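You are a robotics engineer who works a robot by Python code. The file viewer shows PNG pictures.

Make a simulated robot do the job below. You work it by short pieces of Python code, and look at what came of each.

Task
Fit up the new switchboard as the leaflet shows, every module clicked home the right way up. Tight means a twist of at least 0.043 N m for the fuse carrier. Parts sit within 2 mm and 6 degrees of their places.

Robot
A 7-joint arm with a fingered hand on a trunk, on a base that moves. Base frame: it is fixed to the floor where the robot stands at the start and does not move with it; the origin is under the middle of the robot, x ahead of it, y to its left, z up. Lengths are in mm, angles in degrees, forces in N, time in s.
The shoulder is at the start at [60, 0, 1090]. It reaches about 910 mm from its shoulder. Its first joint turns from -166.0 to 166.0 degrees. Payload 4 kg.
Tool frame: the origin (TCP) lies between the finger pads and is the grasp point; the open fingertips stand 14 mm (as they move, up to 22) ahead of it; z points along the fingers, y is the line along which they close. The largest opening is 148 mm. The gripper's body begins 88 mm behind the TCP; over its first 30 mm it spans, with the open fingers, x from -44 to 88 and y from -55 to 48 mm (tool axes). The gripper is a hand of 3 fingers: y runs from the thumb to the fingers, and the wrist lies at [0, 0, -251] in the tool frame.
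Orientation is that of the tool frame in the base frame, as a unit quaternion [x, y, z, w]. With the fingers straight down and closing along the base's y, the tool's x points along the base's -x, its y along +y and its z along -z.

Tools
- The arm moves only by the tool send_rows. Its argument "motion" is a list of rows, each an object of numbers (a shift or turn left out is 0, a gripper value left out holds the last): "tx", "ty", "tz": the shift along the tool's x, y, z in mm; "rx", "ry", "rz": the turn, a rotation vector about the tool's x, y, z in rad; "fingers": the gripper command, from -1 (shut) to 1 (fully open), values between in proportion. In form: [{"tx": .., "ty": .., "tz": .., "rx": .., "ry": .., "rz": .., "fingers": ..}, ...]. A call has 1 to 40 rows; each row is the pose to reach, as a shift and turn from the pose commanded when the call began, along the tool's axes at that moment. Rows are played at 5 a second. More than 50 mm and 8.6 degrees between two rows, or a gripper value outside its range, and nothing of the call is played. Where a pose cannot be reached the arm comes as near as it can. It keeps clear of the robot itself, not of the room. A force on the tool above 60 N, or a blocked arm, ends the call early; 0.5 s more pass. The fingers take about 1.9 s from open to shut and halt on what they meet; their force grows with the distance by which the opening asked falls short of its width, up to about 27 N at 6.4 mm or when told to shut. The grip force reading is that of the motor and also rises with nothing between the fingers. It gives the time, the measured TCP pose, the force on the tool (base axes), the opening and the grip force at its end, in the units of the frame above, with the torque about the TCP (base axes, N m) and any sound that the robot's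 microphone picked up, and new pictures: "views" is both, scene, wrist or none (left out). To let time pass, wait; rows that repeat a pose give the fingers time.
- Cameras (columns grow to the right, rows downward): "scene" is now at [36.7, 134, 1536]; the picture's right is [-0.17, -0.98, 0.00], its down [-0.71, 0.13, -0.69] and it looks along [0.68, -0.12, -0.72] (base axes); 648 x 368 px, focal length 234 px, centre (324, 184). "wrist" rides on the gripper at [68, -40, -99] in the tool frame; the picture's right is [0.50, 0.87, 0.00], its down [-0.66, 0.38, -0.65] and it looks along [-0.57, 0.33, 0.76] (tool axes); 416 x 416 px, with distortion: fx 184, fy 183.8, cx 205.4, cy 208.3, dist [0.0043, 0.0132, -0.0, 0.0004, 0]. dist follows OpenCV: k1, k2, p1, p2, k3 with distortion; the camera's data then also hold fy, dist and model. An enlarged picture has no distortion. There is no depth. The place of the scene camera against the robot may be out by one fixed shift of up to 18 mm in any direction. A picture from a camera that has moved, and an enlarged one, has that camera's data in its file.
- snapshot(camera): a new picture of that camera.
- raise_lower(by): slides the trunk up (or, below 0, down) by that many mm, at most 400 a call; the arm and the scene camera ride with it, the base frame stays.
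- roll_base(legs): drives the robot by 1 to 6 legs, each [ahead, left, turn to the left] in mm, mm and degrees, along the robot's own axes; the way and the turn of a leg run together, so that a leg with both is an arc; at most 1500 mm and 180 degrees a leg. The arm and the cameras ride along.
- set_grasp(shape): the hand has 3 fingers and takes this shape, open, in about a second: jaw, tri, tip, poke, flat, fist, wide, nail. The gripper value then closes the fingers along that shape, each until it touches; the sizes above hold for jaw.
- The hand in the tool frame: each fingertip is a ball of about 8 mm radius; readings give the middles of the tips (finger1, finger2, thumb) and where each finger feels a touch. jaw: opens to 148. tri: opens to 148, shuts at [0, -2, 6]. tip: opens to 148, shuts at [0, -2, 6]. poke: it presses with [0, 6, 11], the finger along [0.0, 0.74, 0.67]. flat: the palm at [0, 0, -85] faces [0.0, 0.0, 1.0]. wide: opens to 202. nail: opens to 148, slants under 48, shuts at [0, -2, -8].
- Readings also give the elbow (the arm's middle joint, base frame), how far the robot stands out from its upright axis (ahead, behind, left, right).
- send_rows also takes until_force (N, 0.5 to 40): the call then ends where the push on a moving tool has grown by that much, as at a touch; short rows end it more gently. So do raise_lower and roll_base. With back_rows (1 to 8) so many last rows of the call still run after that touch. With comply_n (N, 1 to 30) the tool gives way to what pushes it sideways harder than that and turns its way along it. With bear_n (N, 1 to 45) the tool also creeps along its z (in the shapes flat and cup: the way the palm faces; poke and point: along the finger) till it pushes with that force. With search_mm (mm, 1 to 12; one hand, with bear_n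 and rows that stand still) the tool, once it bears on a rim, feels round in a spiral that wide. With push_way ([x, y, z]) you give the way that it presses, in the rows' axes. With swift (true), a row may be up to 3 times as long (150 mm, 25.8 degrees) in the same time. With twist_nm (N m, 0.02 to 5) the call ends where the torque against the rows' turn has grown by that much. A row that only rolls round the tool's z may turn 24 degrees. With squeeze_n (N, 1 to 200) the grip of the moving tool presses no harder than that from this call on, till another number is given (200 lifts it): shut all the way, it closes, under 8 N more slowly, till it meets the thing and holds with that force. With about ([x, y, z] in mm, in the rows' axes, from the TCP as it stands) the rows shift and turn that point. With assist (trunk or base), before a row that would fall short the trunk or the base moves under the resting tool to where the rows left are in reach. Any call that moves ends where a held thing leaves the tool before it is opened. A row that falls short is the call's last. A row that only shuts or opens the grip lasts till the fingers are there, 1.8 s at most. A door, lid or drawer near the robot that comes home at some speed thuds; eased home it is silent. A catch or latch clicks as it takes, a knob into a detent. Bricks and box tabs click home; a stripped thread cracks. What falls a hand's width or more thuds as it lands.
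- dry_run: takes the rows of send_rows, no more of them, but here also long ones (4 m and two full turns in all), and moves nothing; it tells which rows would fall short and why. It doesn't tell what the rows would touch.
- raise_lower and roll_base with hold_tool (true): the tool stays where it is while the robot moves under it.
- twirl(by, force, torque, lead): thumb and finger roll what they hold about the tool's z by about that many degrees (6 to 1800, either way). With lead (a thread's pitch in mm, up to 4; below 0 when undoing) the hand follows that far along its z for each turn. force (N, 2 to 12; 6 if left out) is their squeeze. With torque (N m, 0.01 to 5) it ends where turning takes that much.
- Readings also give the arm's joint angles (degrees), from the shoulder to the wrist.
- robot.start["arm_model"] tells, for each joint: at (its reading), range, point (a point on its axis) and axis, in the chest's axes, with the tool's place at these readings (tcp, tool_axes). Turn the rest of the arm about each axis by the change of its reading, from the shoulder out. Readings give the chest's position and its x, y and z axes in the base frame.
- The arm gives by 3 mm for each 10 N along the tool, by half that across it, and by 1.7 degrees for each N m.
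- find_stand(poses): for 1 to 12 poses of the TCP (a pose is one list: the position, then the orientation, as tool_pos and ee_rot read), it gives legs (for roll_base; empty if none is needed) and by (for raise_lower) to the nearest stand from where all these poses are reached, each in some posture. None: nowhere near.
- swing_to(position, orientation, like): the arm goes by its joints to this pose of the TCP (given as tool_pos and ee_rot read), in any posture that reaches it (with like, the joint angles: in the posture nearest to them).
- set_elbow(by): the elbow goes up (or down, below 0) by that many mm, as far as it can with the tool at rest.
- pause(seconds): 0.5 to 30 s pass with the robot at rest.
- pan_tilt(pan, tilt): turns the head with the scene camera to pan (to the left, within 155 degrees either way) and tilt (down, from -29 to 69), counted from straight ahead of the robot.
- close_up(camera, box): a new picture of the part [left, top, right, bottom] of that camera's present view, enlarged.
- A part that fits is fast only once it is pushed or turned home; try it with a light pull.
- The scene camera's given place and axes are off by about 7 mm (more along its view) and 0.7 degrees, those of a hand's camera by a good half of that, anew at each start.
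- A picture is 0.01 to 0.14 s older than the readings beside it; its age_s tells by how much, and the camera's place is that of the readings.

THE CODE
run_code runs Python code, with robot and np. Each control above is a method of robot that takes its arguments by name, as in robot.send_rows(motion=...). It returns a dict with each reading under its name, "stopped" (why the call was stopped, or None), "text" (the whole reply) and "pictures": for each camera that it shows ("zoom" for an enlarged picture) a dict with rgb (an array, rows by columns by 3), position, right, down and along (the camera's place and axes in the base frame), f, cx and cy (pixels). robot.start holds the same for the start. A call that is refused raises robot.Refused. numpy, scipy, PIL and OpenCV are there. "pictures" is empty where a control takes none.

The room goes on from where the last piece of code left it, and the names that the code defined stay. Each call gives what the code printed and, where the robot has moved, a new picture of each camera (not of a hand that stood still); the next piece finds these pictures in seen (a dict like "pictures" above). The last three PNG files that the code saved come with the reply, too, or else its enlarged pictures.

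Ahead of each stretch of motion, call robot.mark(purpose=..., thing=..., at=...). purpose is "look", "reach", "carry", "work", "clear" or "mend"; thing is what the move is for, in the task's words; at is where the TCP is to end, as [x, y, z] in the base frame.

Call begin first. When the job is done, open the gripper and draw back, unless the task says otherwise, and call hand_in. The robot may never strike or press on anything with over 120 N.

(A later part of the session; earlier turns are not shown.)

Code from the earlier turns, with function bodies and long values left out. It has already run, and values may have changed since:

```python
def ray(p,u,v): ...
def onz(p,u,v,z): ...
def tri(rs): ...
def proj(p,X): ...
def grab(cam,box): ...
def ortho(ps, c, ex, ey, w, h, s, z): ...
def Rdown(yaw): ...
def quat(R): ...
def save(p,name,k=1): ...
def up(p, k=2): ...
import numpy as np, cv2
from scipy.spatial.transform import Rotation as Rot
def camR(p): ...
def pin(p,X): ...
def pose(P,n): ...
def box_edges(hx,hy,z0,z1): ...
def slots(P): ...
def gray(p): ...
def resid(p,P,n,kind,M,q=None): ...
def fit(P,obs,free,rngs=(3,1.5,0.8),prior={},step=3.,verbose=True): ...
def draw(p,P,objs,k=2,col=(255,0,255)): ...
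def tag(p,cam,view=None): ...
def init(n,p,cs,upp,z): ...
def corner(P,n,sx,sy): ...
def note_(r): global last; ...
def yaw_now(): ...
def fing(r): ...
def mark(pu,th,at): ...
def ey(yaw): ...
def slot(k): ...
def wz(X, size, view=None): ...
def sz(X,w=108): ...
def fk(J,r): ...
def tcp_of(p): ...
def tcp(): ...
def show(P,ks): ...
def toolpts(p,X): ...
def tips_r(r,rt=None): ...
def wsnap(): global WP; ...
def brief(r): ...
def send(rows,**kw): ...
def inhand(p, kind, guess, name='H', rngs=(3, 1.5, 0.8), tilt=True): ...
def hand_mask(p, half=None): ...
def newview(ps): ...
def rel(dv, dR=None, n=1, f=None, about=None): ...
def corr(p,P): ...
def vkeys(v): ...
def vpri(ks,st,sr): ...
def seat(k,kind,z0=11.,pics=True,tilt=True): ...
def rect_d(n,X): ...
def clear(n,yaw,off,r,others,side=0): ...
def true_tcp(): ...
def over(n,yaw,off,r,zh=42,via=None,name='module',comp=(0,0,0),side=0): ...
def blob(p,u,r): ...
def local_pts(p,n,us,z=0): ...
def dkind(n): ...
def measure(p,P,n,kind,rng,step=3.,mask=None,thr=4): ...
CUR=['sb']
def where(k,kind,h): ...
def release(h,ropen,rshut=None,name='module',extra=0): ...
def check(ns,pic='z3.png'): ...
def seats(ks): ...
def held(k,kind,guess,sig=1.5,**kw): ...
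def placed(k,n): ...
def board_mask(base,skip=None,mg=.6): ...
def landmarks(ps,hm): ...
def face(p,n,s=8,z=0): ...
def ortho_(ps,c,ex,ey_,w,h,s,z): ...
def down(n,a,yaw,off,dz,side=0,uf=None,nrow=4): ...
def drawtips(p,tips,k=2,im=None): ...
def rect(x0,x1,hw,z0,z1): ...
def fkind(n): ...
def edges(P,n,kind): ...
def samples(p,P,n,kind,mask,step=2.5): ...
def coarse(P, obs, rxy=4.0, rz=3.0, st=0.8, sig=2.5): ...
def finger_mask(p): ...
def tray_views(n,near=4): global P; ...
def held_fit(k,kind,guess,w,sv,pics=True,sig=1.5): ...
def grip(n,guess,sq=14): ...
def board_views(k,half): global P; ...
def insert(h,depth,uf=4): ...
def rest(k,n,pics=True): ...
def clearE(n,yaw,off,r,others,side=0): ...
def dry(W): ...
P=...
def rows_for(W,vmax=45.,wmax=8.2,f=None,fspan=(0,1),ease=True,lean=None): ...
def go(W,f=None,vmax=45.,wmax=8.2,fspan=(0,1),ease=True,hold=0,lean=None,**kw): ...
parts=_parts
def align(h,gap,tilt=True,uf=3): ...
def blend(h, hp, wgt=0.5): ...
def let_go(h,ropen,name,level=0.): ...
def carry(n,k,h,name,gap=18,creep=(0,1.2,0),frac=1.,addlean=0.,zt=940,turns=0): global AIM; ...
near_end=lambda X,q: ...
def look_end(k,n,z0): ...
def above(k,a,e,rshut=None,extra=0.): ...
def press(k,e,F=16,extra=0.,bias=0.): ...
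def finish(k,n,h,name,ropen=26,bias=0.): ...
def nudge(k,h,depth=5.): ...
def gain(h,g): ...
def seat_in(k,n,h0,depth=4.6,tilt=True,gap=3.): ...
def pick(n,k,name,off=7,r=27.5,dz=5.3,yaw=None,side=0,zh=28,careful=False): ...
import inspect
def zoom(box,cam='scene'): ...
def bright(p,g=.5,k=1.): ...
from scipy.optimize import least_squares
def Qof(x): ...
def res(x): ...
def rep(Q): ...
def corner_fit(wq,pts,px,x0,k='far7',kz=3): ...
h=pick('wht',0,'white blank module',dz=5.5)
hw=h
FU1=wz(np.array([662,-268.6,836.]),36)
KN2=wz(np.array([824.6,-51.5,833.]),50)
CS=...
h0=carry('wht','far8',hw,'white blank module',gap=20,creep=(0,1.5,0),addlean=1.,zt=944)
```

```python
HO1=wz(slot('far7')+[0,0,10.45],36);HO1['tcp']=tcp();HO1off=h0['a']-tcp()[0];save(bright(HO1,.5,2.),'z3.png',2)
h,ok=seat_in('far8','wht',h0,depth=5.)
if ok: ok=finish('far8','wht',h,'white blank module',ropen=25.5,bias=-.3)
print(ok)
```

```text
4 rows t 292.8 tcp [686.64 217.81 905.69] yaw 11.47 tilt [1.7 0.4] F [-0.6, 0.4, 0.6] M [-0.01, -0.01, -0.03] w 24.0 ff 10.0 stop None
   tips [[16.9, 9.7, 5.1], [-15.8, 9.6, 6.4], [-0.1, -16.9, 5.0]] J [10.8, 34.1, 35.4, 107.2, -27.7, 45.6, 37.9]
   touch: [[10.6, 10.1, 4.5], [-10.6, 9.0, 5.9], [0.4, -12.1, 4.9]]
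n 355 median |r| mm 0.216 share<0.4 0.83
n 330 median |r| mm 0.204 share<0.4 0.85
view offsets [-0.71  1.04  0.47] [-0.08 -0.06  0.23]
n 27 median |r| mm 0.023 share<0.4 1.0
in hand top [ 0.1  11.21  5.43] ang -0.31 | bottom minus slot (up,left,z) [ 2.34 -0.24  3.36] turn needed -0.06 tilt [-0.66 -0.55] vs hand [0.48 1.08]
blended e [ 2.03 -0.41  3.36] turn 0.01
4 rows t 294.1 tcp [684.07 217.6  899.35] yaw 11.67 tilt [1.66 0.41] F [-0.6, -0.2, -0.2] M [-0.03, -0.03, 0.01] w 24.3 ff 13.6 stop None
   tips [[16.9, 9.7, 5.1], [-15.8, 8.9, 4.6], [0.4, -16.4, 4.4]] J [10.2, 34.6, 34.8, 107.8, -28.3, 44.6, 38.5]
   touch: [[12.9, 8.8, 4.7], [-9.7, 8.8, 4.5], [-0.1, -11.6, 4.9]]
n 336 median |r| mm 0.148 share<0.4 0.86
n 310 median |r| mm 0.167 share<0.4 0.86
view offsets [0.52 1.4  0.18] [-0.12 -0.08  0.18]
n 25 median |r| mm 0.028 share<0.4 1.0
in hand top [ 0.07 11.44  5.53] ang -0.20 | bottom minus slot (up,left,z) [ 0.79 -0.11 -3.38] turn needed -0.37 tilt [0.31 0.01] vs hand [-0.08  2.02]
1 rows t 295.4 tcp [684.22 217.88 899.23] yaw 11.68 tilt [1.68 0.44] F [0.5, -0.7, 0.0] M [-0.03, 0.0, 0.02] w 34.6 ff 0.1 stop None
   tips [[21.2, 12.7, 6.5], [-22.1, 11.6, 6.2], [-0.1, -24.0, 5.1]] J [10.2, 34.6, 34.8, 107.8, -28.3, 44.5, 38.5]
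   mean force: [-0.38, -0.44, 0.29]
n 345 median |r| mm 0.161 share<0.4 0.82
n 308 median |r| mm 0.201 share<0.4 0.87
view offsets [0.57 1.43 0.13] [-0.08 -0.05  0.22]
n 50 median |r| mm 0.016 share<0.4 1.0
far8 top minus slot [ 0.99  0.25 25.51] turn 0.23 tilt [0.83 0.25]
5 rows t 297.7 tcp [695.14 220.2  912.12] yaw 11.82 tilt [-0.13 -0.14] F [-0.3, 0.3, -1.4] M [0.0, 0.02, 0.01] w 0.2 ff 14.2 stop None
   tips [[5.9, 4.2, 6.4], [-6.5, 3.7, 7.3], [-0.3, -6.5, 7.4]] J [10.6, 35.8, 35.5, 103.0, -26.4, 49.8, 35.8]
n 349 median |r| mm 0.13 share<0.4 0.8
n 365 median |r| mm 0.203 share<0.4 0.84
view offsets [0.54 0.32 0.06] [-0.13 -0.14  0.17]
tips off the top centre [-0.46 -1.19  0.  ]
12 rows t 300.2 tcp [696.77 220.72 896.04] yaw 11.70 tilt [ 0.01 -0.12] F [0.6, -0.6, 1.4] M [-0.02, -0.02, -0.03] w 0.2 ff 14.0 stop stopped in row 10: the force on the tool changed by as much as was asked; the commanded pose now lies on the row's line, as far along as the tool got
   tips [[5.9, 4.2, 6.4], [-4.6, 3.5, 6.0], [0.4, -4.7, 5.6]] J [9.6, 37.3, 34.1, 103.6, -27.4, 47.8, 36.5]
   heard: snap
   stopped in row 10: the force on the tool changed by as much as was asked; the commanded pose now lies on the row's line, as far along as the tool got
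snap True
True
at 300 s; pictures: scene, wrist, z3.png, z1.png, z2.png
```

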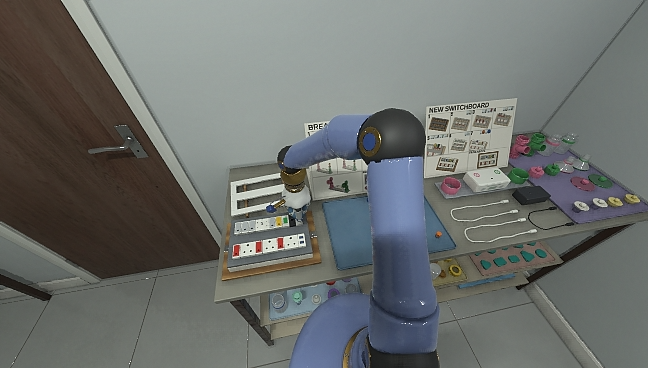

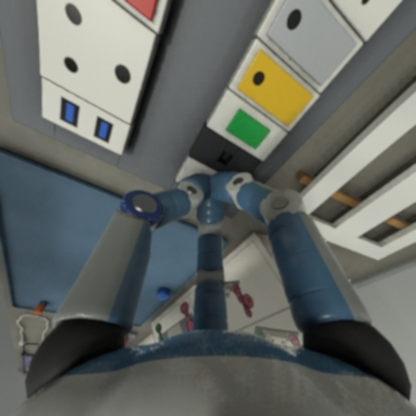

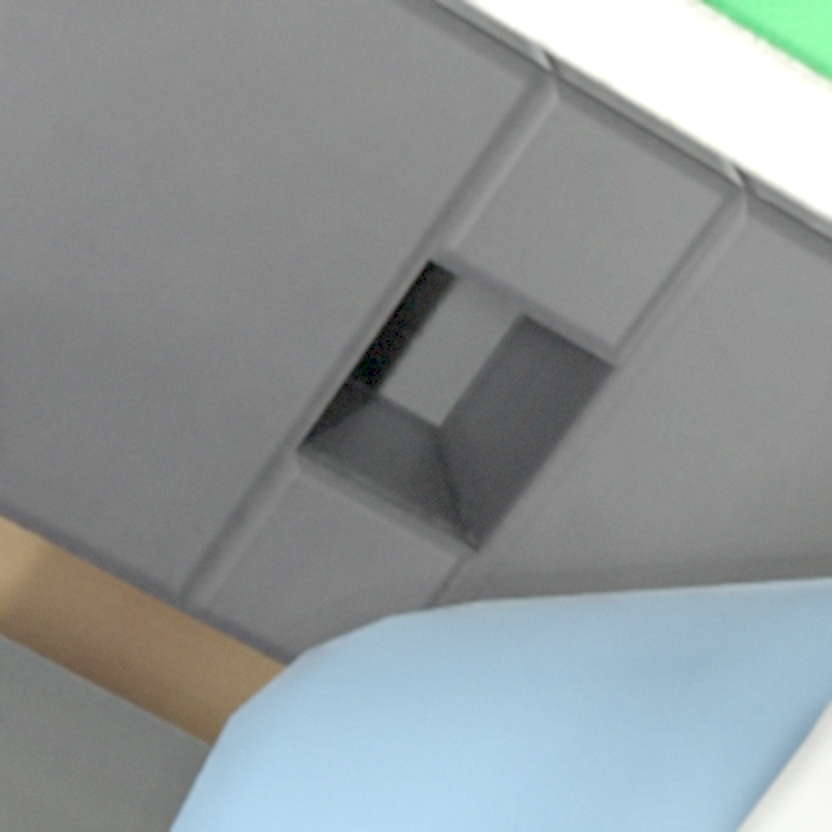

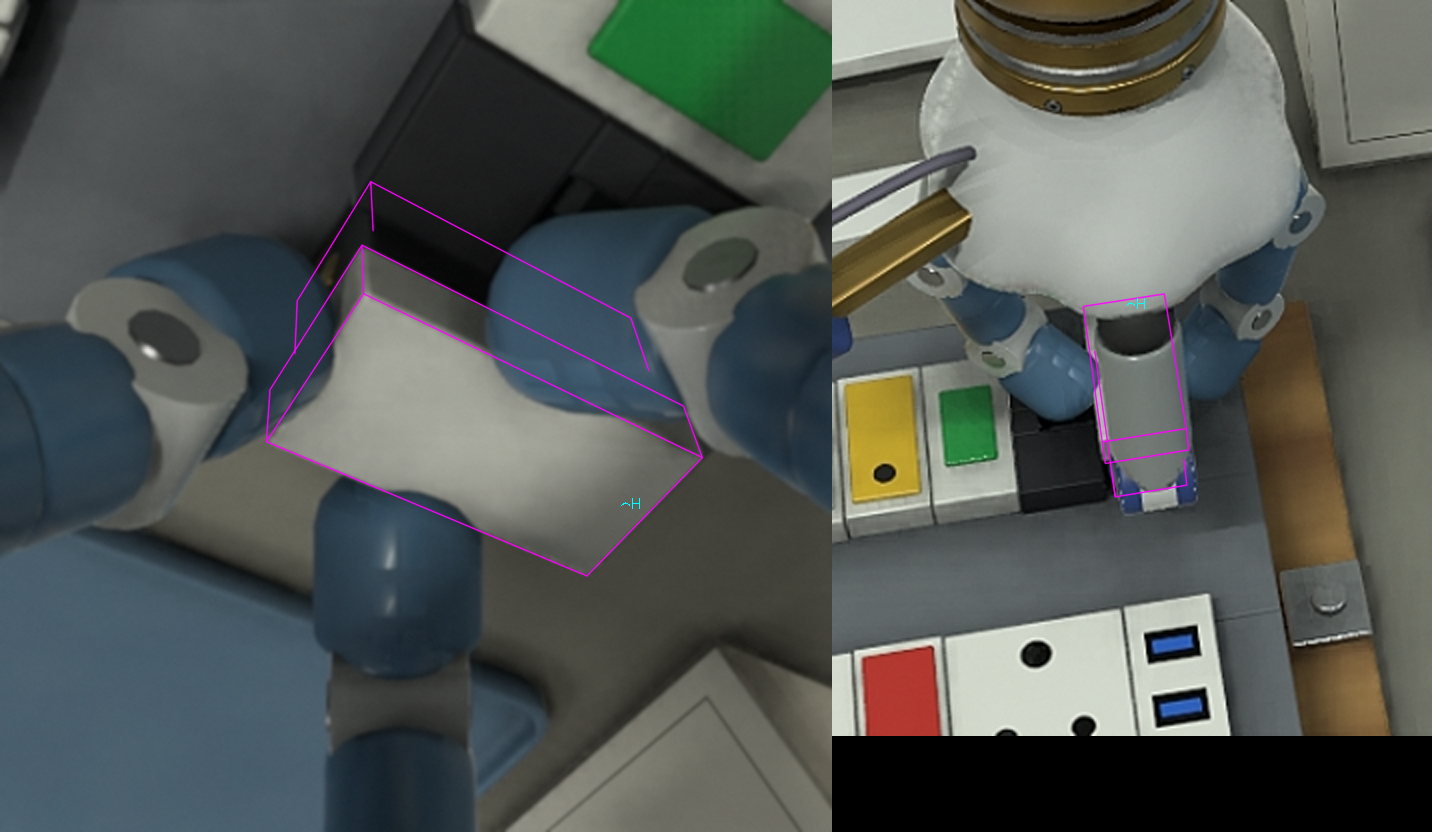

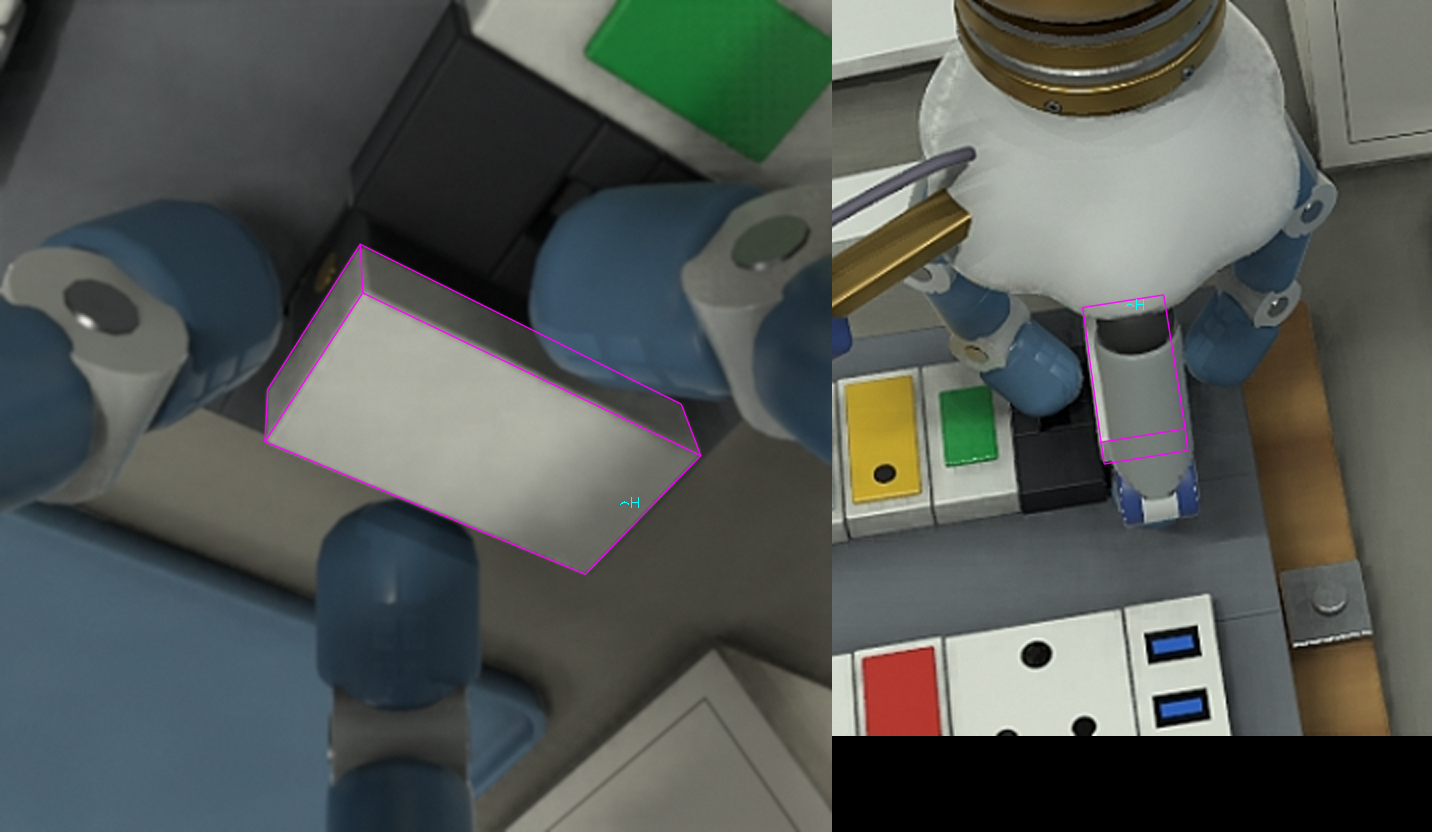

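```python
ws,sv=board_views('far8',None)
wc=[tag(grab('wrist',b),'wr') for b in([266,110,416,260],[286,160,396,270],[316,90,416,190])]
for w in wc: w['view']=ws[0]['view']
print(CS[0].keys(),CS[0].get('view'),sv['view'],ws[0]['view'])
for p in CS: p['view']=sv['view']
print(edges(P,'C','cover')[:3] if True else 0)
save(np.hstack([draw(wc[0],P,[('C','cover')]),draw(wc[1],P,[('C','cover')])]),'z1.png');save(draw(CS[0],P,[('C','cover')]),'z2.png')
```

```text
n 311 median |r| mm 0.159 share<0.4 0.9
n 351 median |r| mm 0.2 share<0.4 0.83
view offsets [-1.34 -0.51  0.04] [-0.06 -0.03  0.24]
dict_keys(['position', 'right', 'down', 'along', 'f', 'cx', 'cy', 'age_s', 'rgb']) None n246 n245
[((-89.24197415793098, -139.9735279441598, -8.065519636180042), (-89.24197415793098, 139.9735279441598, -8.065519636180042), (-1, 0, 0), (0, 0, -1)), ((-89.24197415793098, -139.9735279441598, -8.065519636180042), (89.24197415793098, -139.9735279441598, -8.065519636180042), (0, -1, 0), (0, 0, -1)), ((-89.24197415793098, -139.9735279441598, 0), (-89.24197415793098, 139.9735279441598, 0), (-1, 0, 0), (0, 0, 1))]
Traceback (most recent call last):
  File "code115", line 7, in <module>
    save(np.hstack([draw(wc[0],P,[('C','cover')]),draw(wc[1],P,[('C','cover')])]),'z1.png');save(draw(CS[0],P,[('C','cover')]),'z2.png')
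                                                                                                 ~~~~^^^^^^^^^^^^^^^^^^^^^^^^^
  File "code22", line 3, in corr
    k=p['cam'];R=camR(p)
      ~^^^^^^^
KeyError: 'cam'
at 300 s; pictures: z1.png
```

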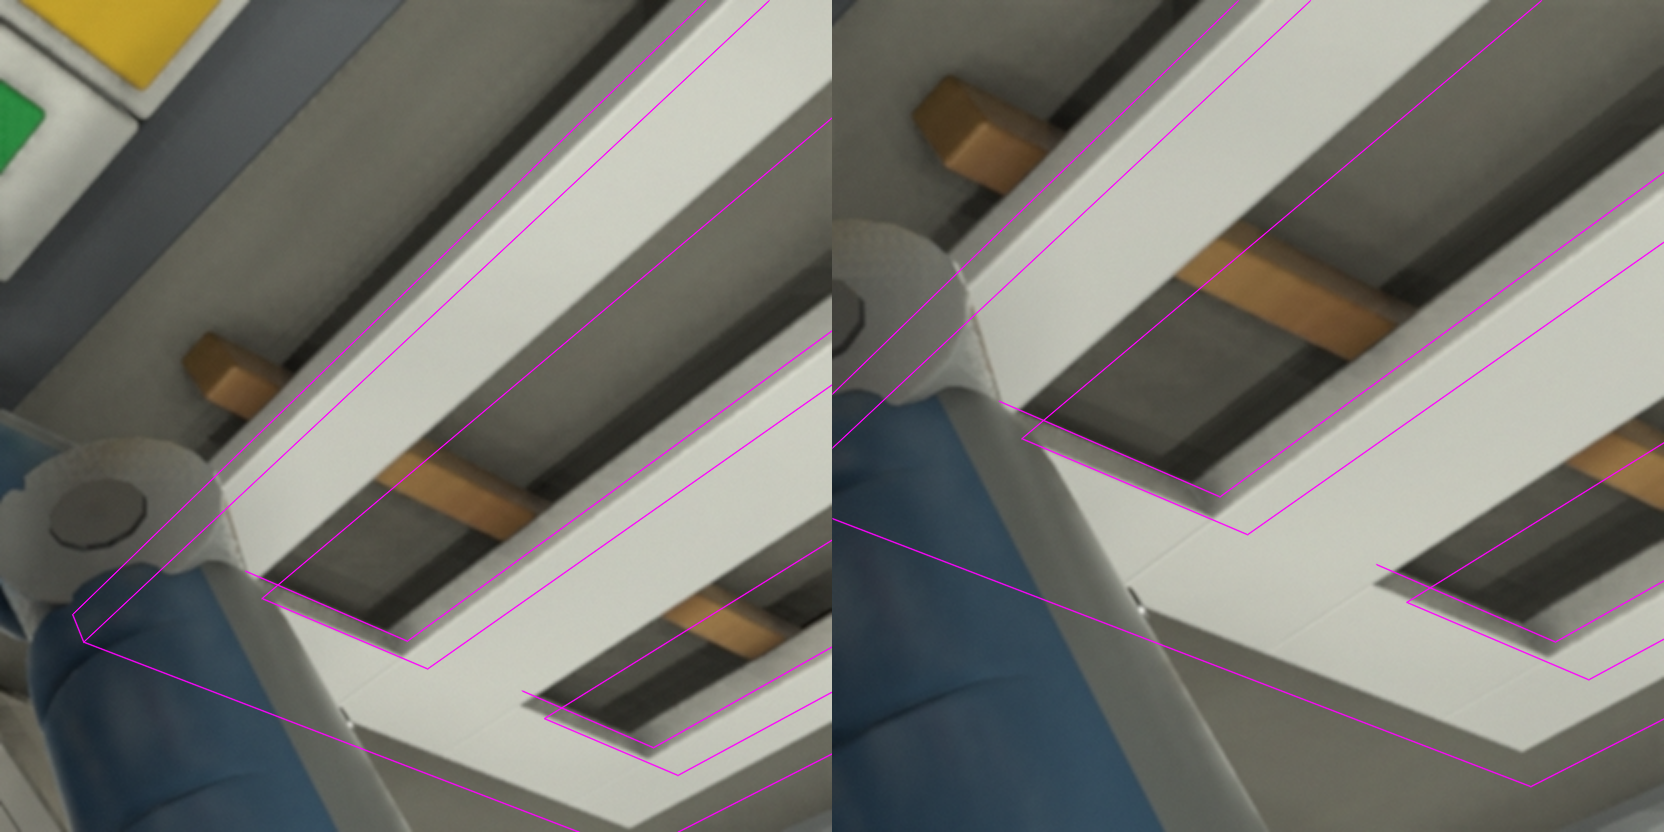

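```python
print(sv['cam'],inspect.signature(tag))
CS=[tag(p,sv['cam']) for p in CS]
for p in CS: p['view']=sv['view']
def cpts(Q):
    a,b,d,l,w=Q['cL']/2,Q['cW']/2,Q['crowd']/2,Q['cwL']/2,Q['cwW']/2
    return dict(fl=(a,b),fr=(a,-b),nr=(-a,-b),nl=(-a,b),Ffl=(d+l,w),Ffr=(d+l,-w),Fnr=(d-l,-w),Fnl=(d-l,w),Nfl=(-d+l,w),Nfr=(-d+l,-w),Nnr=(-d-l,-w),Nnl=(-d-l,w))
obsS=dict(fl=(190,222),fr=(1005,69),nr=(1118,456),nl=(201,655),Ffl=(259,262),Ffr=(958,127),Fnr=(981,223),Fnl=(264,365),Nfl=(268,457),Nfr=(1007,305),Nnr=(1033,411),Nnl=(272,573))
obsW=dict(Nfr=(382,517),Nnr=(183,411),Fnr=(542,583),Ffr=(716,657),fr=(690,751))
keys=['C.x','C.y','C.z','C.a','cL','cW','crowd','cwL','cwW']
def res(x):
    Q=dict(P);Q.update(dict(zip(keys,x)));o,Rm=pose(Q,'C');c=cpts(Q);out=[]
    for p,ob in((CS[0],obsS),(wc[1],obsW)):
        X=o+np.array([[*c[k],0] for k in ob])@Rm.T;out.append((pin(corr(p,Q),X)[0]-((np.array(list(ob.values()))+.5)/2-.5)).ravel())
    return np.concatenate(out)
sol=least_squares(res,[P[k] for k in keys]);print(dict(zip(keys,np.round(sol.x,2))),np.round(sol.fun,1))
Q=dict(P);Q.update(dict(zip(keys,map(float,sol.x))))
ob=[(p,'C','cover',None) for p in CS[1:]]+[(w,'C','cover',None) for w in wc]
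print(parts(sv,'H','wht',None))
```

```text
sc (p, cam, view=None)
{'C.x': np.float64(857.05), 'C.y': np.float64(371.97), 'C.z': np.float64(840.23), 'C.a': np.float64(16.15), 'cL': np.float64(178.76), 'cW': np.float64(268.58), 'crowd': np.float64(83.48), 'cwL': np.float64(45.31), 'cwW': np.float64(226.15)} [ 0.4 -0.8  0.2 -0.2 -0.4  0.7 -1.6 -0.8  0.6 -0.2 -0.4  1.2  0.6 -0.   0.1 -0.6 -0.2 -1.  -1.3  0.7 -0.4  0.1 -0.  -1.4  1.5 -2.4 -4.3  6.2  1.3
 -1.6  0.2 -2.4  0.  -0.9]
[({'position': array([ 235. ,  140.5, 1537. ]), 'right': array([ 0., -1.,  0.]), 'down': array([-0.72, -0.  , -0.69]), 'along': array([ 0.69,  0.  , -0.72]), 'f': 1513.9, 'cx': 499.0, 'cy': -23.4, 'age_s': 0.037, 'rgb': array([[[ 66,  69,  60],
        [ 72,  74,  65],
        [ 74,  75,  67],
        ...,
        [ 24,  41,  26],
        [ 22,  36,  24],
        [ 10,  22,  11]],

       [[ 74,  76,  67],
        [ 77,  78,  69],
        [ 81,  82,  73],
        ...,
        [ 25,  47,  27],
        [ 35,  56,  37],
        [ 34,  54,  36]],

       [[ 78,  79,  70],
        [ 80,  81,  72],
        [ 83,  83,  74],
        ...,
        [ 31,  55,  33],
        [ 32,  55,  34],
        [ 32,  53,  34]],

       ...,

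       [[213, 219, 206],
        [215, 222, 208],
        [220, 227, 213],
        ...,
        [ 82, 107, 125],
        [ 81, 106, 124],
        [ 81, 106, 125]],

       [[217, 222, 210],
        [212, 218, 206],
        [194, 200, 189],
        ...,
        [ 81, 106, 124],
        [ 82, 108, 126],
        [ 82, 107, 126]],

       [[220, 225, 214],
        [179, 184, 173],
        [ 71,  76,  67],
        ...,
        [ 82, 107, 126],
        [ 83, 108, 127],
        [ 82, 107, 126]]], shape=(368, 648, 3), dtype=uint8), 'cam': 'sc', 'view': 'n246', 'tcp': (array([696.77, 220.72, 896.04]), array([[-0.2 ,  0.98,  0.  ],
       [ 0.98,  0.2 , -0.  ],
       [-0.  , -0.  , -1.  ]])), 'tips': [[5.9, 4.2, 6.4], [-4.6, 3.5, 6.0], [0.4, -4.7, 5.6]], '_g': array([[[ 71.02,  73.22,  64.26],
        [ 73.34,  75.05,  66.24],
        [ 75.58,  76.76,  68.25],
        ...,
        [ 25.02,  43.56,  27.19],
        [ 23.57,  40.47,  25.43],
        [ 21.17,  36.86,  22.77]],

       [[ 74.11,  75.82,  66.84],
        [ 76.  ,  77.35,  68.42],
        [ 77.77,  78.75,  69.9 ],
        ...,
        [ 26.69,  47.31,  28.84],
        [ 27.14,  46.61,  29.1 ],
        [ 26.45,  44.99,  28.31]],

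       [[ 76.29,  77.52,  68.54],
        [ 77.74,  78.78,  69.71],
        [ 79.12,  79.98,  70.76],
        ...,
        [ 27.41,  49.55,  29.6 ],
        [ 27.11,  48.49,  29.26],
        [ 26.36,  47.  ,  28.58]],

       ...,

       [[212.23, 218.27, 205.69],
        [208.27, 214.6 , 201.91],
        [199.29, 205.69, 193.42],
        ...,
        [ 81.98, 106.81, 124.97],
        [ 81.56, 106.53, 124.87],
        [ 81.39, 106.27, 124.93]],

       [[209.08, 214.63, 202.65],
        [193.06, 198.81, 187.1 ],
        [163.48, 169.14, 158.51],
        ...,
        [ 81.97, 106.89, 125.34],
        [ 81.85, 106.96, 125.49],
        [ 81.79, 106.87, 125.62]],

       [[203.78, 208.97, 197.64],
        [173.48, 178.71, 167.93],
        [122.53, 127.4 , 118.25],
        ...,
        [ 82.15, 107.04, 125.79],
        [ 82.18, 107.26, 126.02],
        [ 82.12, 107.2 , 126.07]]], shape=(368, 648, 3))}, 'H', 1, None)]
at 300 s; pictures: none, as the robot has not moved
```

```python
wc+=[tag(grab('wrist',[330,100,416,186]),'wr',ws[0]['view'])]
fm=lambda p:(lambda X,q:True)
def wmask(p):
    # leave out the finger that crosses the picture
    def m(X,q):
        o,Rm=pose(P,'C');l=Rm.T@(X-o);return not(l[1]<-100 and l[0]<-20)
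    return m
ob=[(p,'C','cover',None) for p in CS[1:]]+[(w,'C','cover',wmask(w)) for w in wc]
Q=fit(Q,ob,keys+['cT'],rngs=(1.5,.8,.6),step=3)
print({k:round(Q[k],2) for k in keys+['cT']})
P=Q
save(np.hstack([draw(wc[0],P,[('C','cover')]),draw(wc[1],P,[('C','cover')])]),'z1.png');save(draw(CS[3],P,[('C','cover')]),'z2.png');save(draw(CS[2],P,[('C','cover')]),'z3.png')
o,Rm=pose(P,'C');yawc=P['C.a']
G=o+Rm@[8.7,0,7]
print(G,robot.find_stand(poses=[[*map(float,G),*map(float,quat(Rdown(yawc)))]])['text'])
p0=tcp()[0]
print(dry([[p0[0],p0[1],p0[2]+25,yaw_now()],[780,300,925,14],[G[0],G[1],G[2]+30,yawc],[*G,yawc]]))
```

```text
n 1347 median |r| mm 0.075 share<0.4 0.95
{'C.x': 856.96, 'C.y': 371.83, 'C.z': 840.74, 'C.a': 16.35, 'cL': 177.8, 'cW': 268.31, 'crowd': 84.18, 'cwL': 47.27, 'cwW': 227.34, 'cT': 8.25}
[865.31 374.28 847.74] legs: [[375.0, 675.0, 0.0]]
by: 0.0
would fall short: row 4 (row 4: the arm is stretched; short by 42.0 mm and 0.0 degrees; no clear posture reaches the last pose from here; it does with the base 100.0 mm ahead and 0.0 to the left; it does with the tool turned by [26.0, -14.0, 0.0] degrees about the base axes; with assist the robot looks for a place from which the rows are in reach)
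fingertips at the last pose, as now bent (base fra
None
at 300 s; pictures: scene, wrist, z1.png, z2.png, z3.png
```

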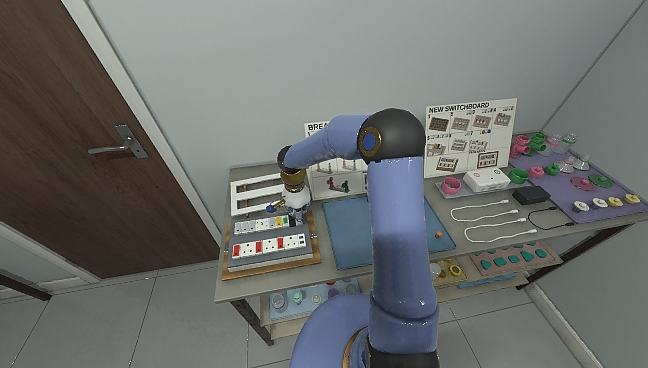

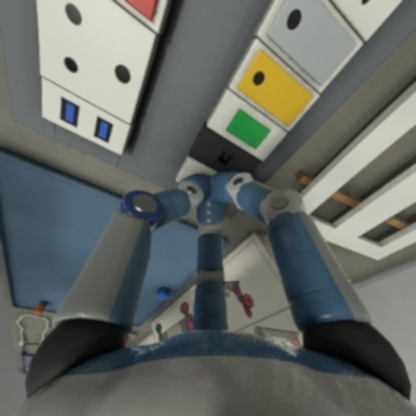

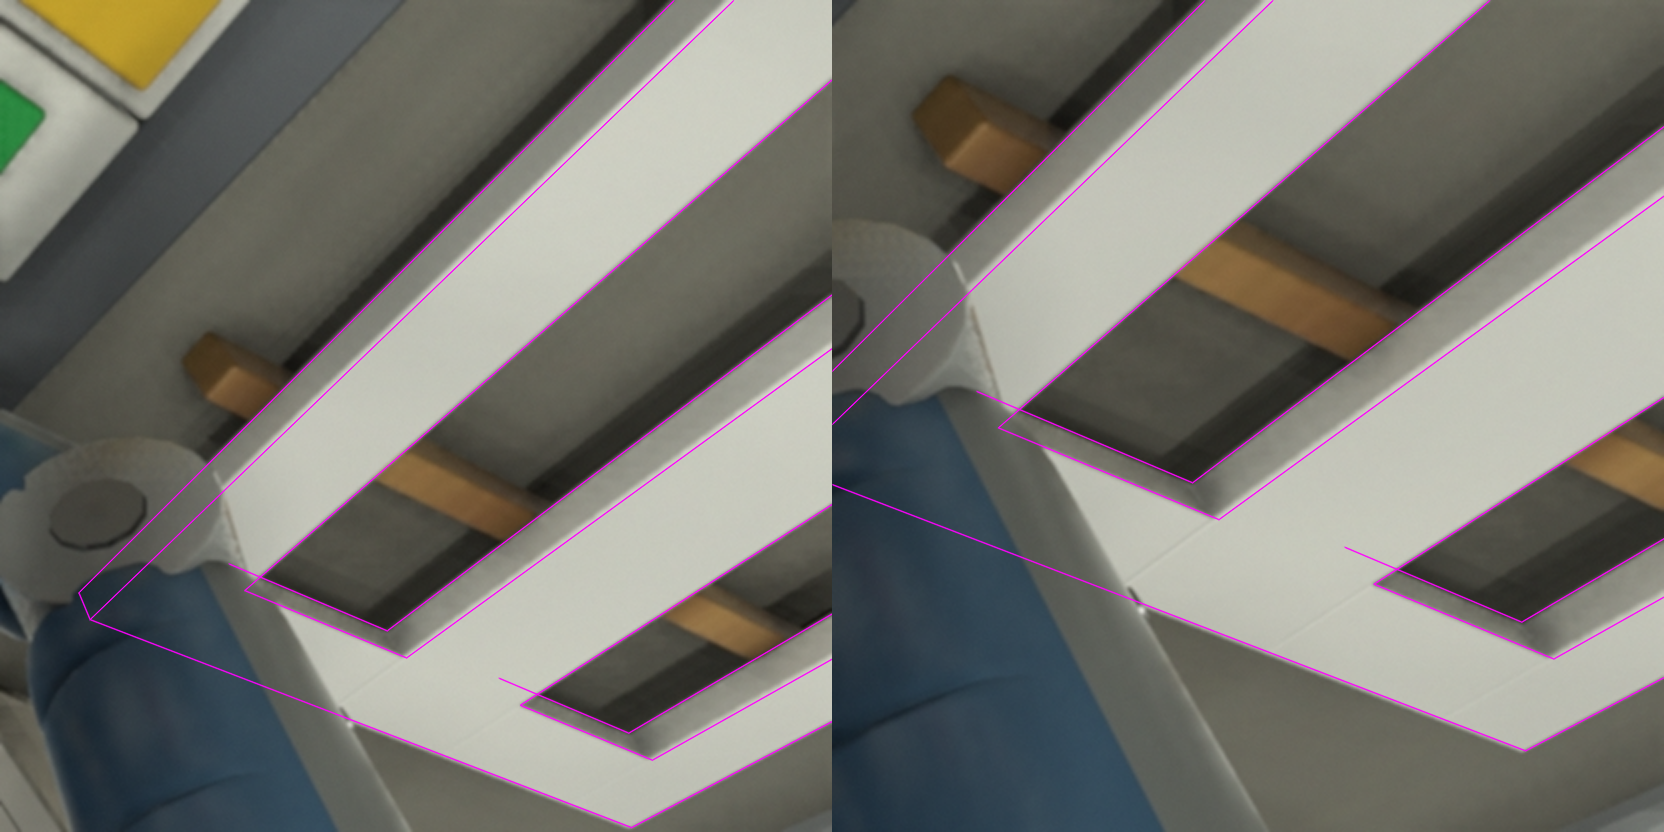

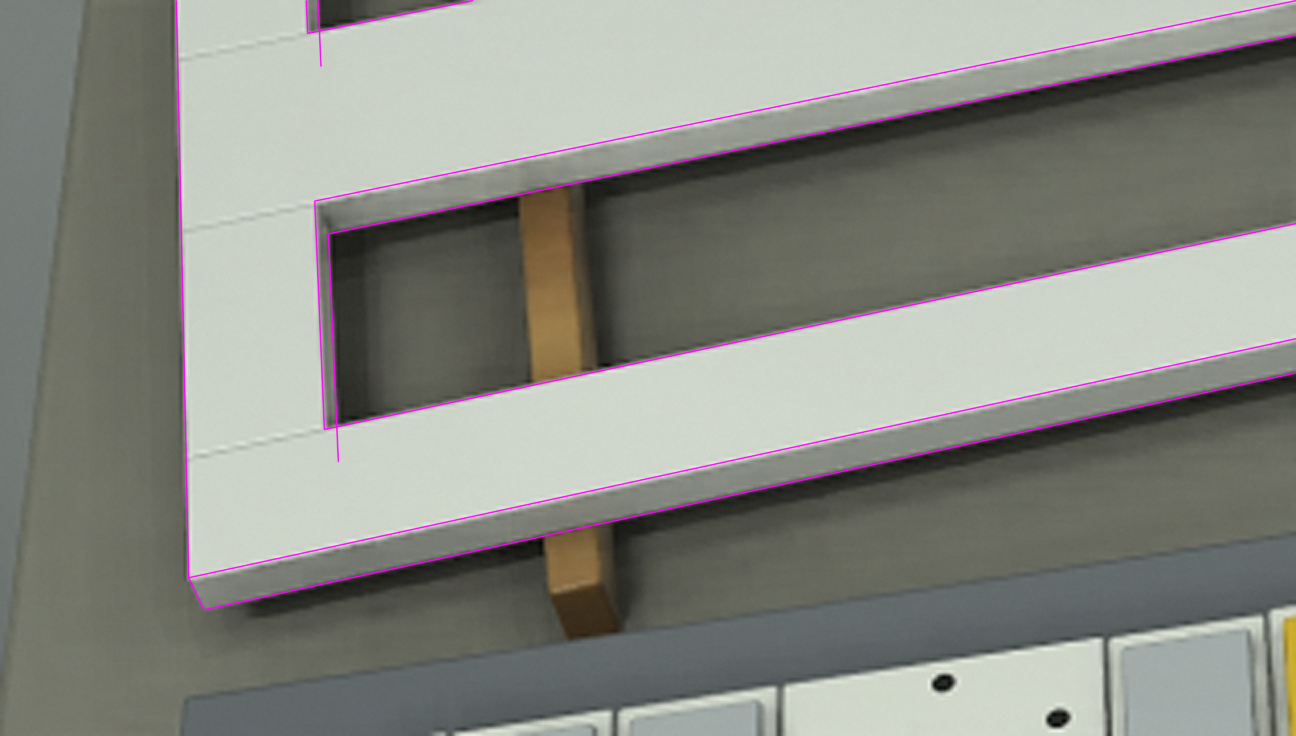

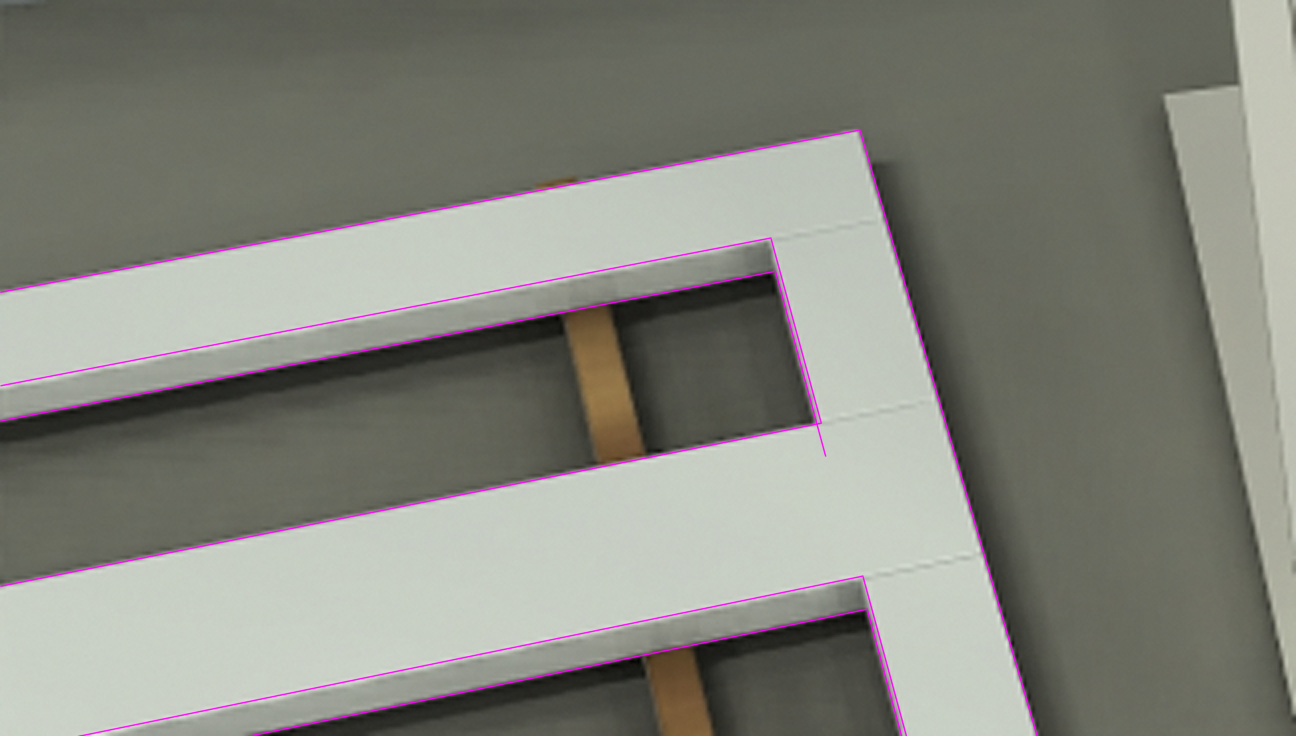

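```python
print(last['text'])
sh=np.array([282,13.]);u=(G[:2]-sh)/np.linalg.norm(G[:2]-sh)
for d in(610,625,635,645,655):
    X=sh+u*d
    rows=rel(np.r_[X,848]-tcp()[0],Rot.from_matrix(Rdown(yawc)@tcp()[1].T).as_rotvec())
    print(d,robot.dry_run(motion=rows)['text'][:150].replace('\n',' | '))
z=grab('scene',[200,255,420,368]);save(z,'z1.png',2)
```

```text
t: 300.2
tool_pos: [695.9, 219.2, 895.4]
ee_rot: [0.632, 0.775, -0.001, 0.001]
contact_force: [0.6, -0.6, 1.4]
moment: [-0.02, -0.02, -0.03]
grip_width: 0.2
finger_force: 14.0
shape: jaw
fingertips: [[5.9, 4.2, 6.4], [-4.6, 3.5, 6.0], [0.4, -4.7, 5.6]]
joint angles: [9.6, 37.3, 34.1, 103.6, -27.4, 47.8, 36.5]
elbow: [509.1, 36.0, 1340.4]
joints allow a turn about the tool's z of: [200.0, -240.0]
trunk travel left (down, up): [-526.0, 64.0]
robot x, y, heading: [223.8, 2.0, 10.3]
stands out: [561.0, 351.0, 325.0, 276.0]
chest position: [222.1, 2.5, 1091.5]
chest axes: [[0.9841, 0.1777, -0.0001], [-0.1777, 0.9841, -0.0001], [0.0001, 0.0001, 1.0]]
head pan, tilt: [-10.0, 46.4]
heard: snap
stopped in row 10: the force on the tool changed by as much as was asked; the commanded pose now lies on the row's line, as far along as the tool got
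610 every row is in reach | fingertips at the last pose, as now bent (base frame): [[801.0, 339.0, 841.0], [804.0, 328.0, 841.0], [794.0, 330.0, 841.0]]
625 every row is in reach | fingertips at the last pose, as now bent (base frame): [[814.0, 347.0, 841.0], [817.0, 336.0, 841.0], [807.0, 338.0, 841.0]]
635 every row is in reach | fingertips at the last pose, as now bent (base frame): [[822.0, 352.0, 841.0], [825.0, 341.0, 841.0], [815.0, 344.0, 841.0]]
645 every row is in reach | fingertips at the last pose, as now bent (base frame): [[831.0, 357.0, 841.0], [834.0, 347.0, 841.0], [824.0, 349.0, 841.0]]
655 every row is in reach | fingertips at the last pose, as now bent (base frame): [[839.0, 362.0, 841.0], [842.0, 352.0, 841.0], [832.0, 354.0, 841.0]]
at 300 s; pictures: scene, wrist, z1.png
```

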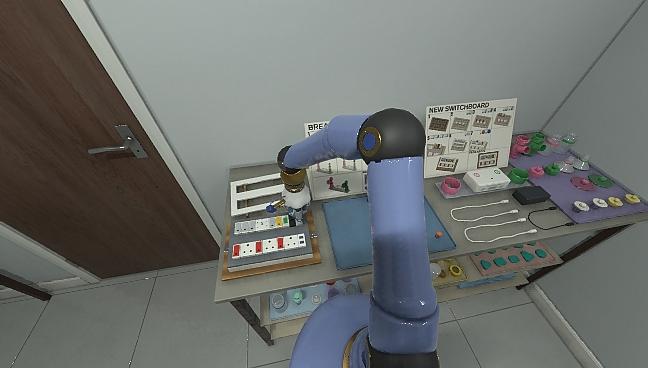

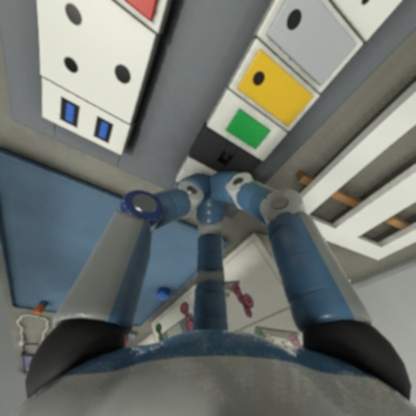

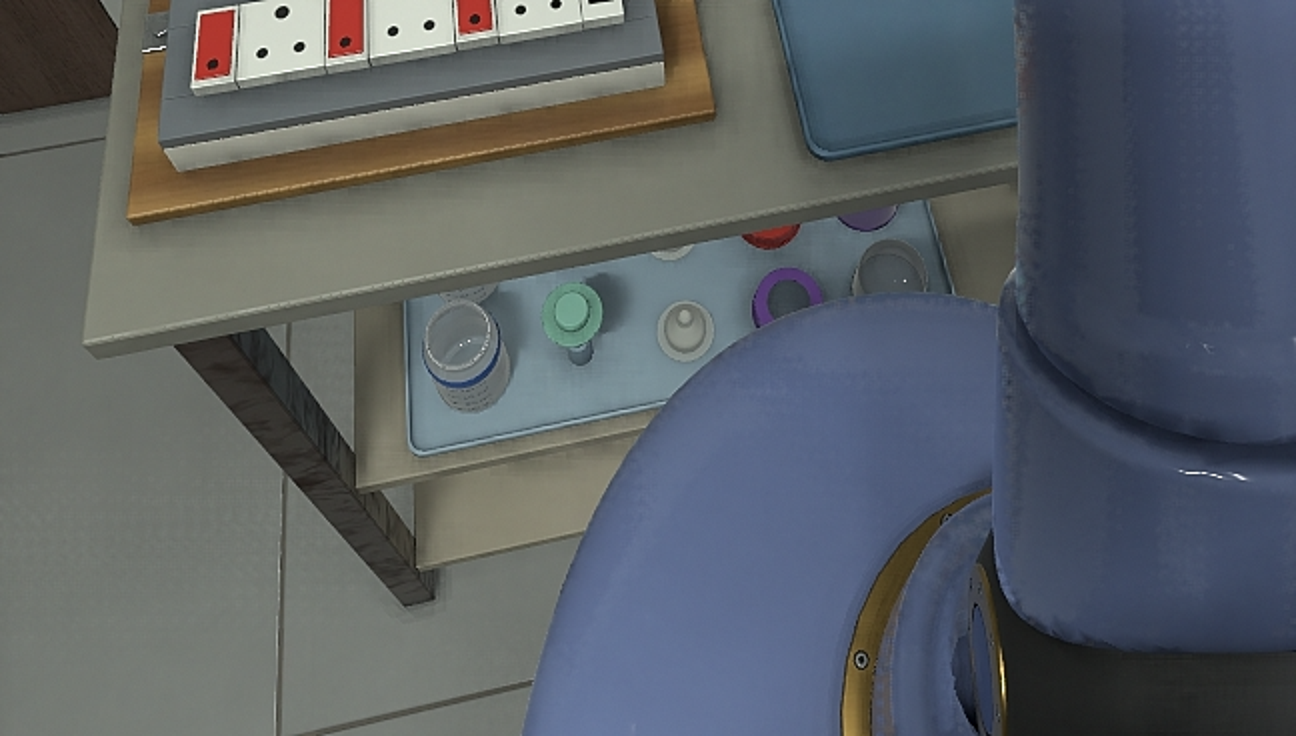

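```python
def dr1(X,yaw,lean=None,pre=None):
    R=Rdown(yaw) if lean is None else Rdown(yaw)@Rot.from_rotvec(lean).as_matrix()
    rows=(pre or [])+rel(np.array(X)-tcp()[0],Rot.from_matrix(R@tcp()[1].T).as_rotvec())
    return robot.dry_run(motion=rows)['text'][:330].replace('\n',' | ')
for d in(660,665,670,675,680):
    X=sh+u*d;print(d,dr1(np.r_[X,848],yawc))
print(robot.start['arm_model'])
```

```text
660 every row is in reach | fingertips at the last pose, as now bent (base frame): [[843.0, 365.0, 841.0], [846.0, 354.0, 841.0], [836.0, 357.0, 841.0]]
665 every row is in reach | fingertips at the last pose, as now bent (base frame): [[847.0, 368.0, 841.0], [851.0, 357.0, 841.0], [841.0, 359.0, 841.0]]
670 would fall short: row 1 (row 1: the arm is stretched; short by 3.0 mm and 0.0 degrees; no clear posture reaches the last pose from here; it does with the base 100.0 mm ahead and 0.0 to the left; it does with the tool turned by [13.0, -7.0, 0.0] degrees about the base axes; with assist the robot looks for a place from which the r
675 would fall short: row 1 (row 1: the arm is stretched; short by 9.0 mm and 0.0 degrees; no clear posture reaches the last pose from here; it does with the base 100.0 mm ahead and 0.0 to the left; it does with the tool turned by [13.0, -7.0, 0.0] degrees about the base axes; with assist the robot looks for a place from which the r
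680 would fall short: row 1 (row 1: the arm is stretched; short by 14.0 mm and 0.0 degrees; no clear posture reaches the last pose from here; it does with the base 100.0 mm ahead and 0.0 to the left; it does with the tool turned by [4.0, -14.0, 0.0] degrees about the base axes; with assist the robot looks for a place from which the 
{'at': [35.47, 0.77, 0.21, 101.13, 0.0, 78.09, -125.26], 'range': [[-164.0, 164.0], [-84.0, 118.0], [-147.0, 147.0], [2.0, 147.0], [-164.0, 164.0], [-115.0, 115.0], [-172.0, 172.0]], 'point': [[60.0, 0.0, -161.7], [60.0, 0.0, 0.2], [61.1, -0.8, 101.2], [93.5, -23.7, 336.3], [182.3, -86.5, 350.7], [358.0, -210.8, 305.3], [358.0, -210.8, 235.3]], 'axis': [[0.0, 0.0, -1.0], [0.5803, 0.8144, 0.0], [0.011, -0.0078, 0.9999], [0.5772, 0.8166, 0.0001], [0.799, -0.5648, -0.2063], [0.5772, 0.8166, 0.0], [0.0, 0.0, -1.0]], 'slides': [False, False, False, False, False, False, False], 'tcp': [358.1, -210.8, 54.6], 'tool_axes': [[-1.0, 0.0, 0.0], [0.0, 1.0, 0.0], [0.0, 0.0, -1.0]]}
at 300 s; pictures: scene, wrist
```

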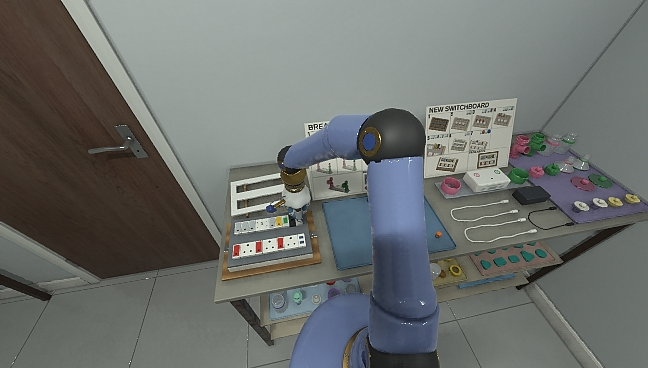

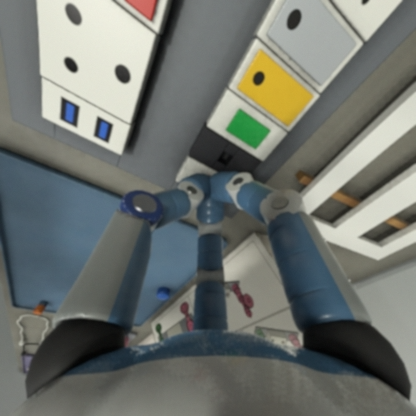

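```python
mark('reach','cover plate',G)
p0=tcp()[0];y0=yaw_now()
go([[p0[0],p0[1],p0[2]+22,y0],[p0[0]+28,p0[1]+6,934,y0+1.5],[p0[0]+70,p0[1]+14,936,yawc]],f=fing(48),fspan=(.15,1))
r=robot.roll_base(legs=[[0,170,0]]);note_(r);wsnap();print(r['text'])
```

```text
4 rows t 301.6 tcp [763.88 234.4  934.87] yaw 16.32 tilt [ 0.03 -0.15] F [-0.1, -0.3, -0.7] M [-0.01, 0.0, 0.01] w 79.6 ff 0.1 stop None
   tips [[40.4, 23.7, 6.1], [-41.2, 23.7, 5.9], [-0.3, -47.7, 6.3]] J [7.9, 43.4, 34.6, 84.2, -26.7, 60.8, 26.5]
t: 303.5
tool_pos: [732.7, 406.6, 935.3]
ee_rot: [0.6, 0.8, -0.002, 0.001]
contact_force: [0.4, -0.4, 0.0]
moment: [-0.02, 0.03, 0.01]
grip_width: 79.6
finger_force: 0.0
shape: jaw
fingertips: [[40.4, 23.7, 6.1], [-41.2, 23.7, 5.9], [-0.3, -47.7, 6.3]]
joint angles: [7.9, 43.4, 34.6, 84.2, -26.7, 60.8, 26.5]
elbow: [501.6, 214.7, 1312.8]
trunk travel left (down, up): [-526.0, 64.0]
robot x, y, heading: [191.7, 170.7, 10.4]
stands out: [628.0, 351.0, 325.0, 321.0]
chest position: [191.2, 174.0, 1091.6]
chest axes: [[0.9835, 0.1807, -0.0001], [-0.1807, 0.9835, -0.0003], [0.0001, 0.0003, 1.0]]
head pan, tilt: [-10.0, 46.4]
at 303 s; pictures: scene, wrist
```

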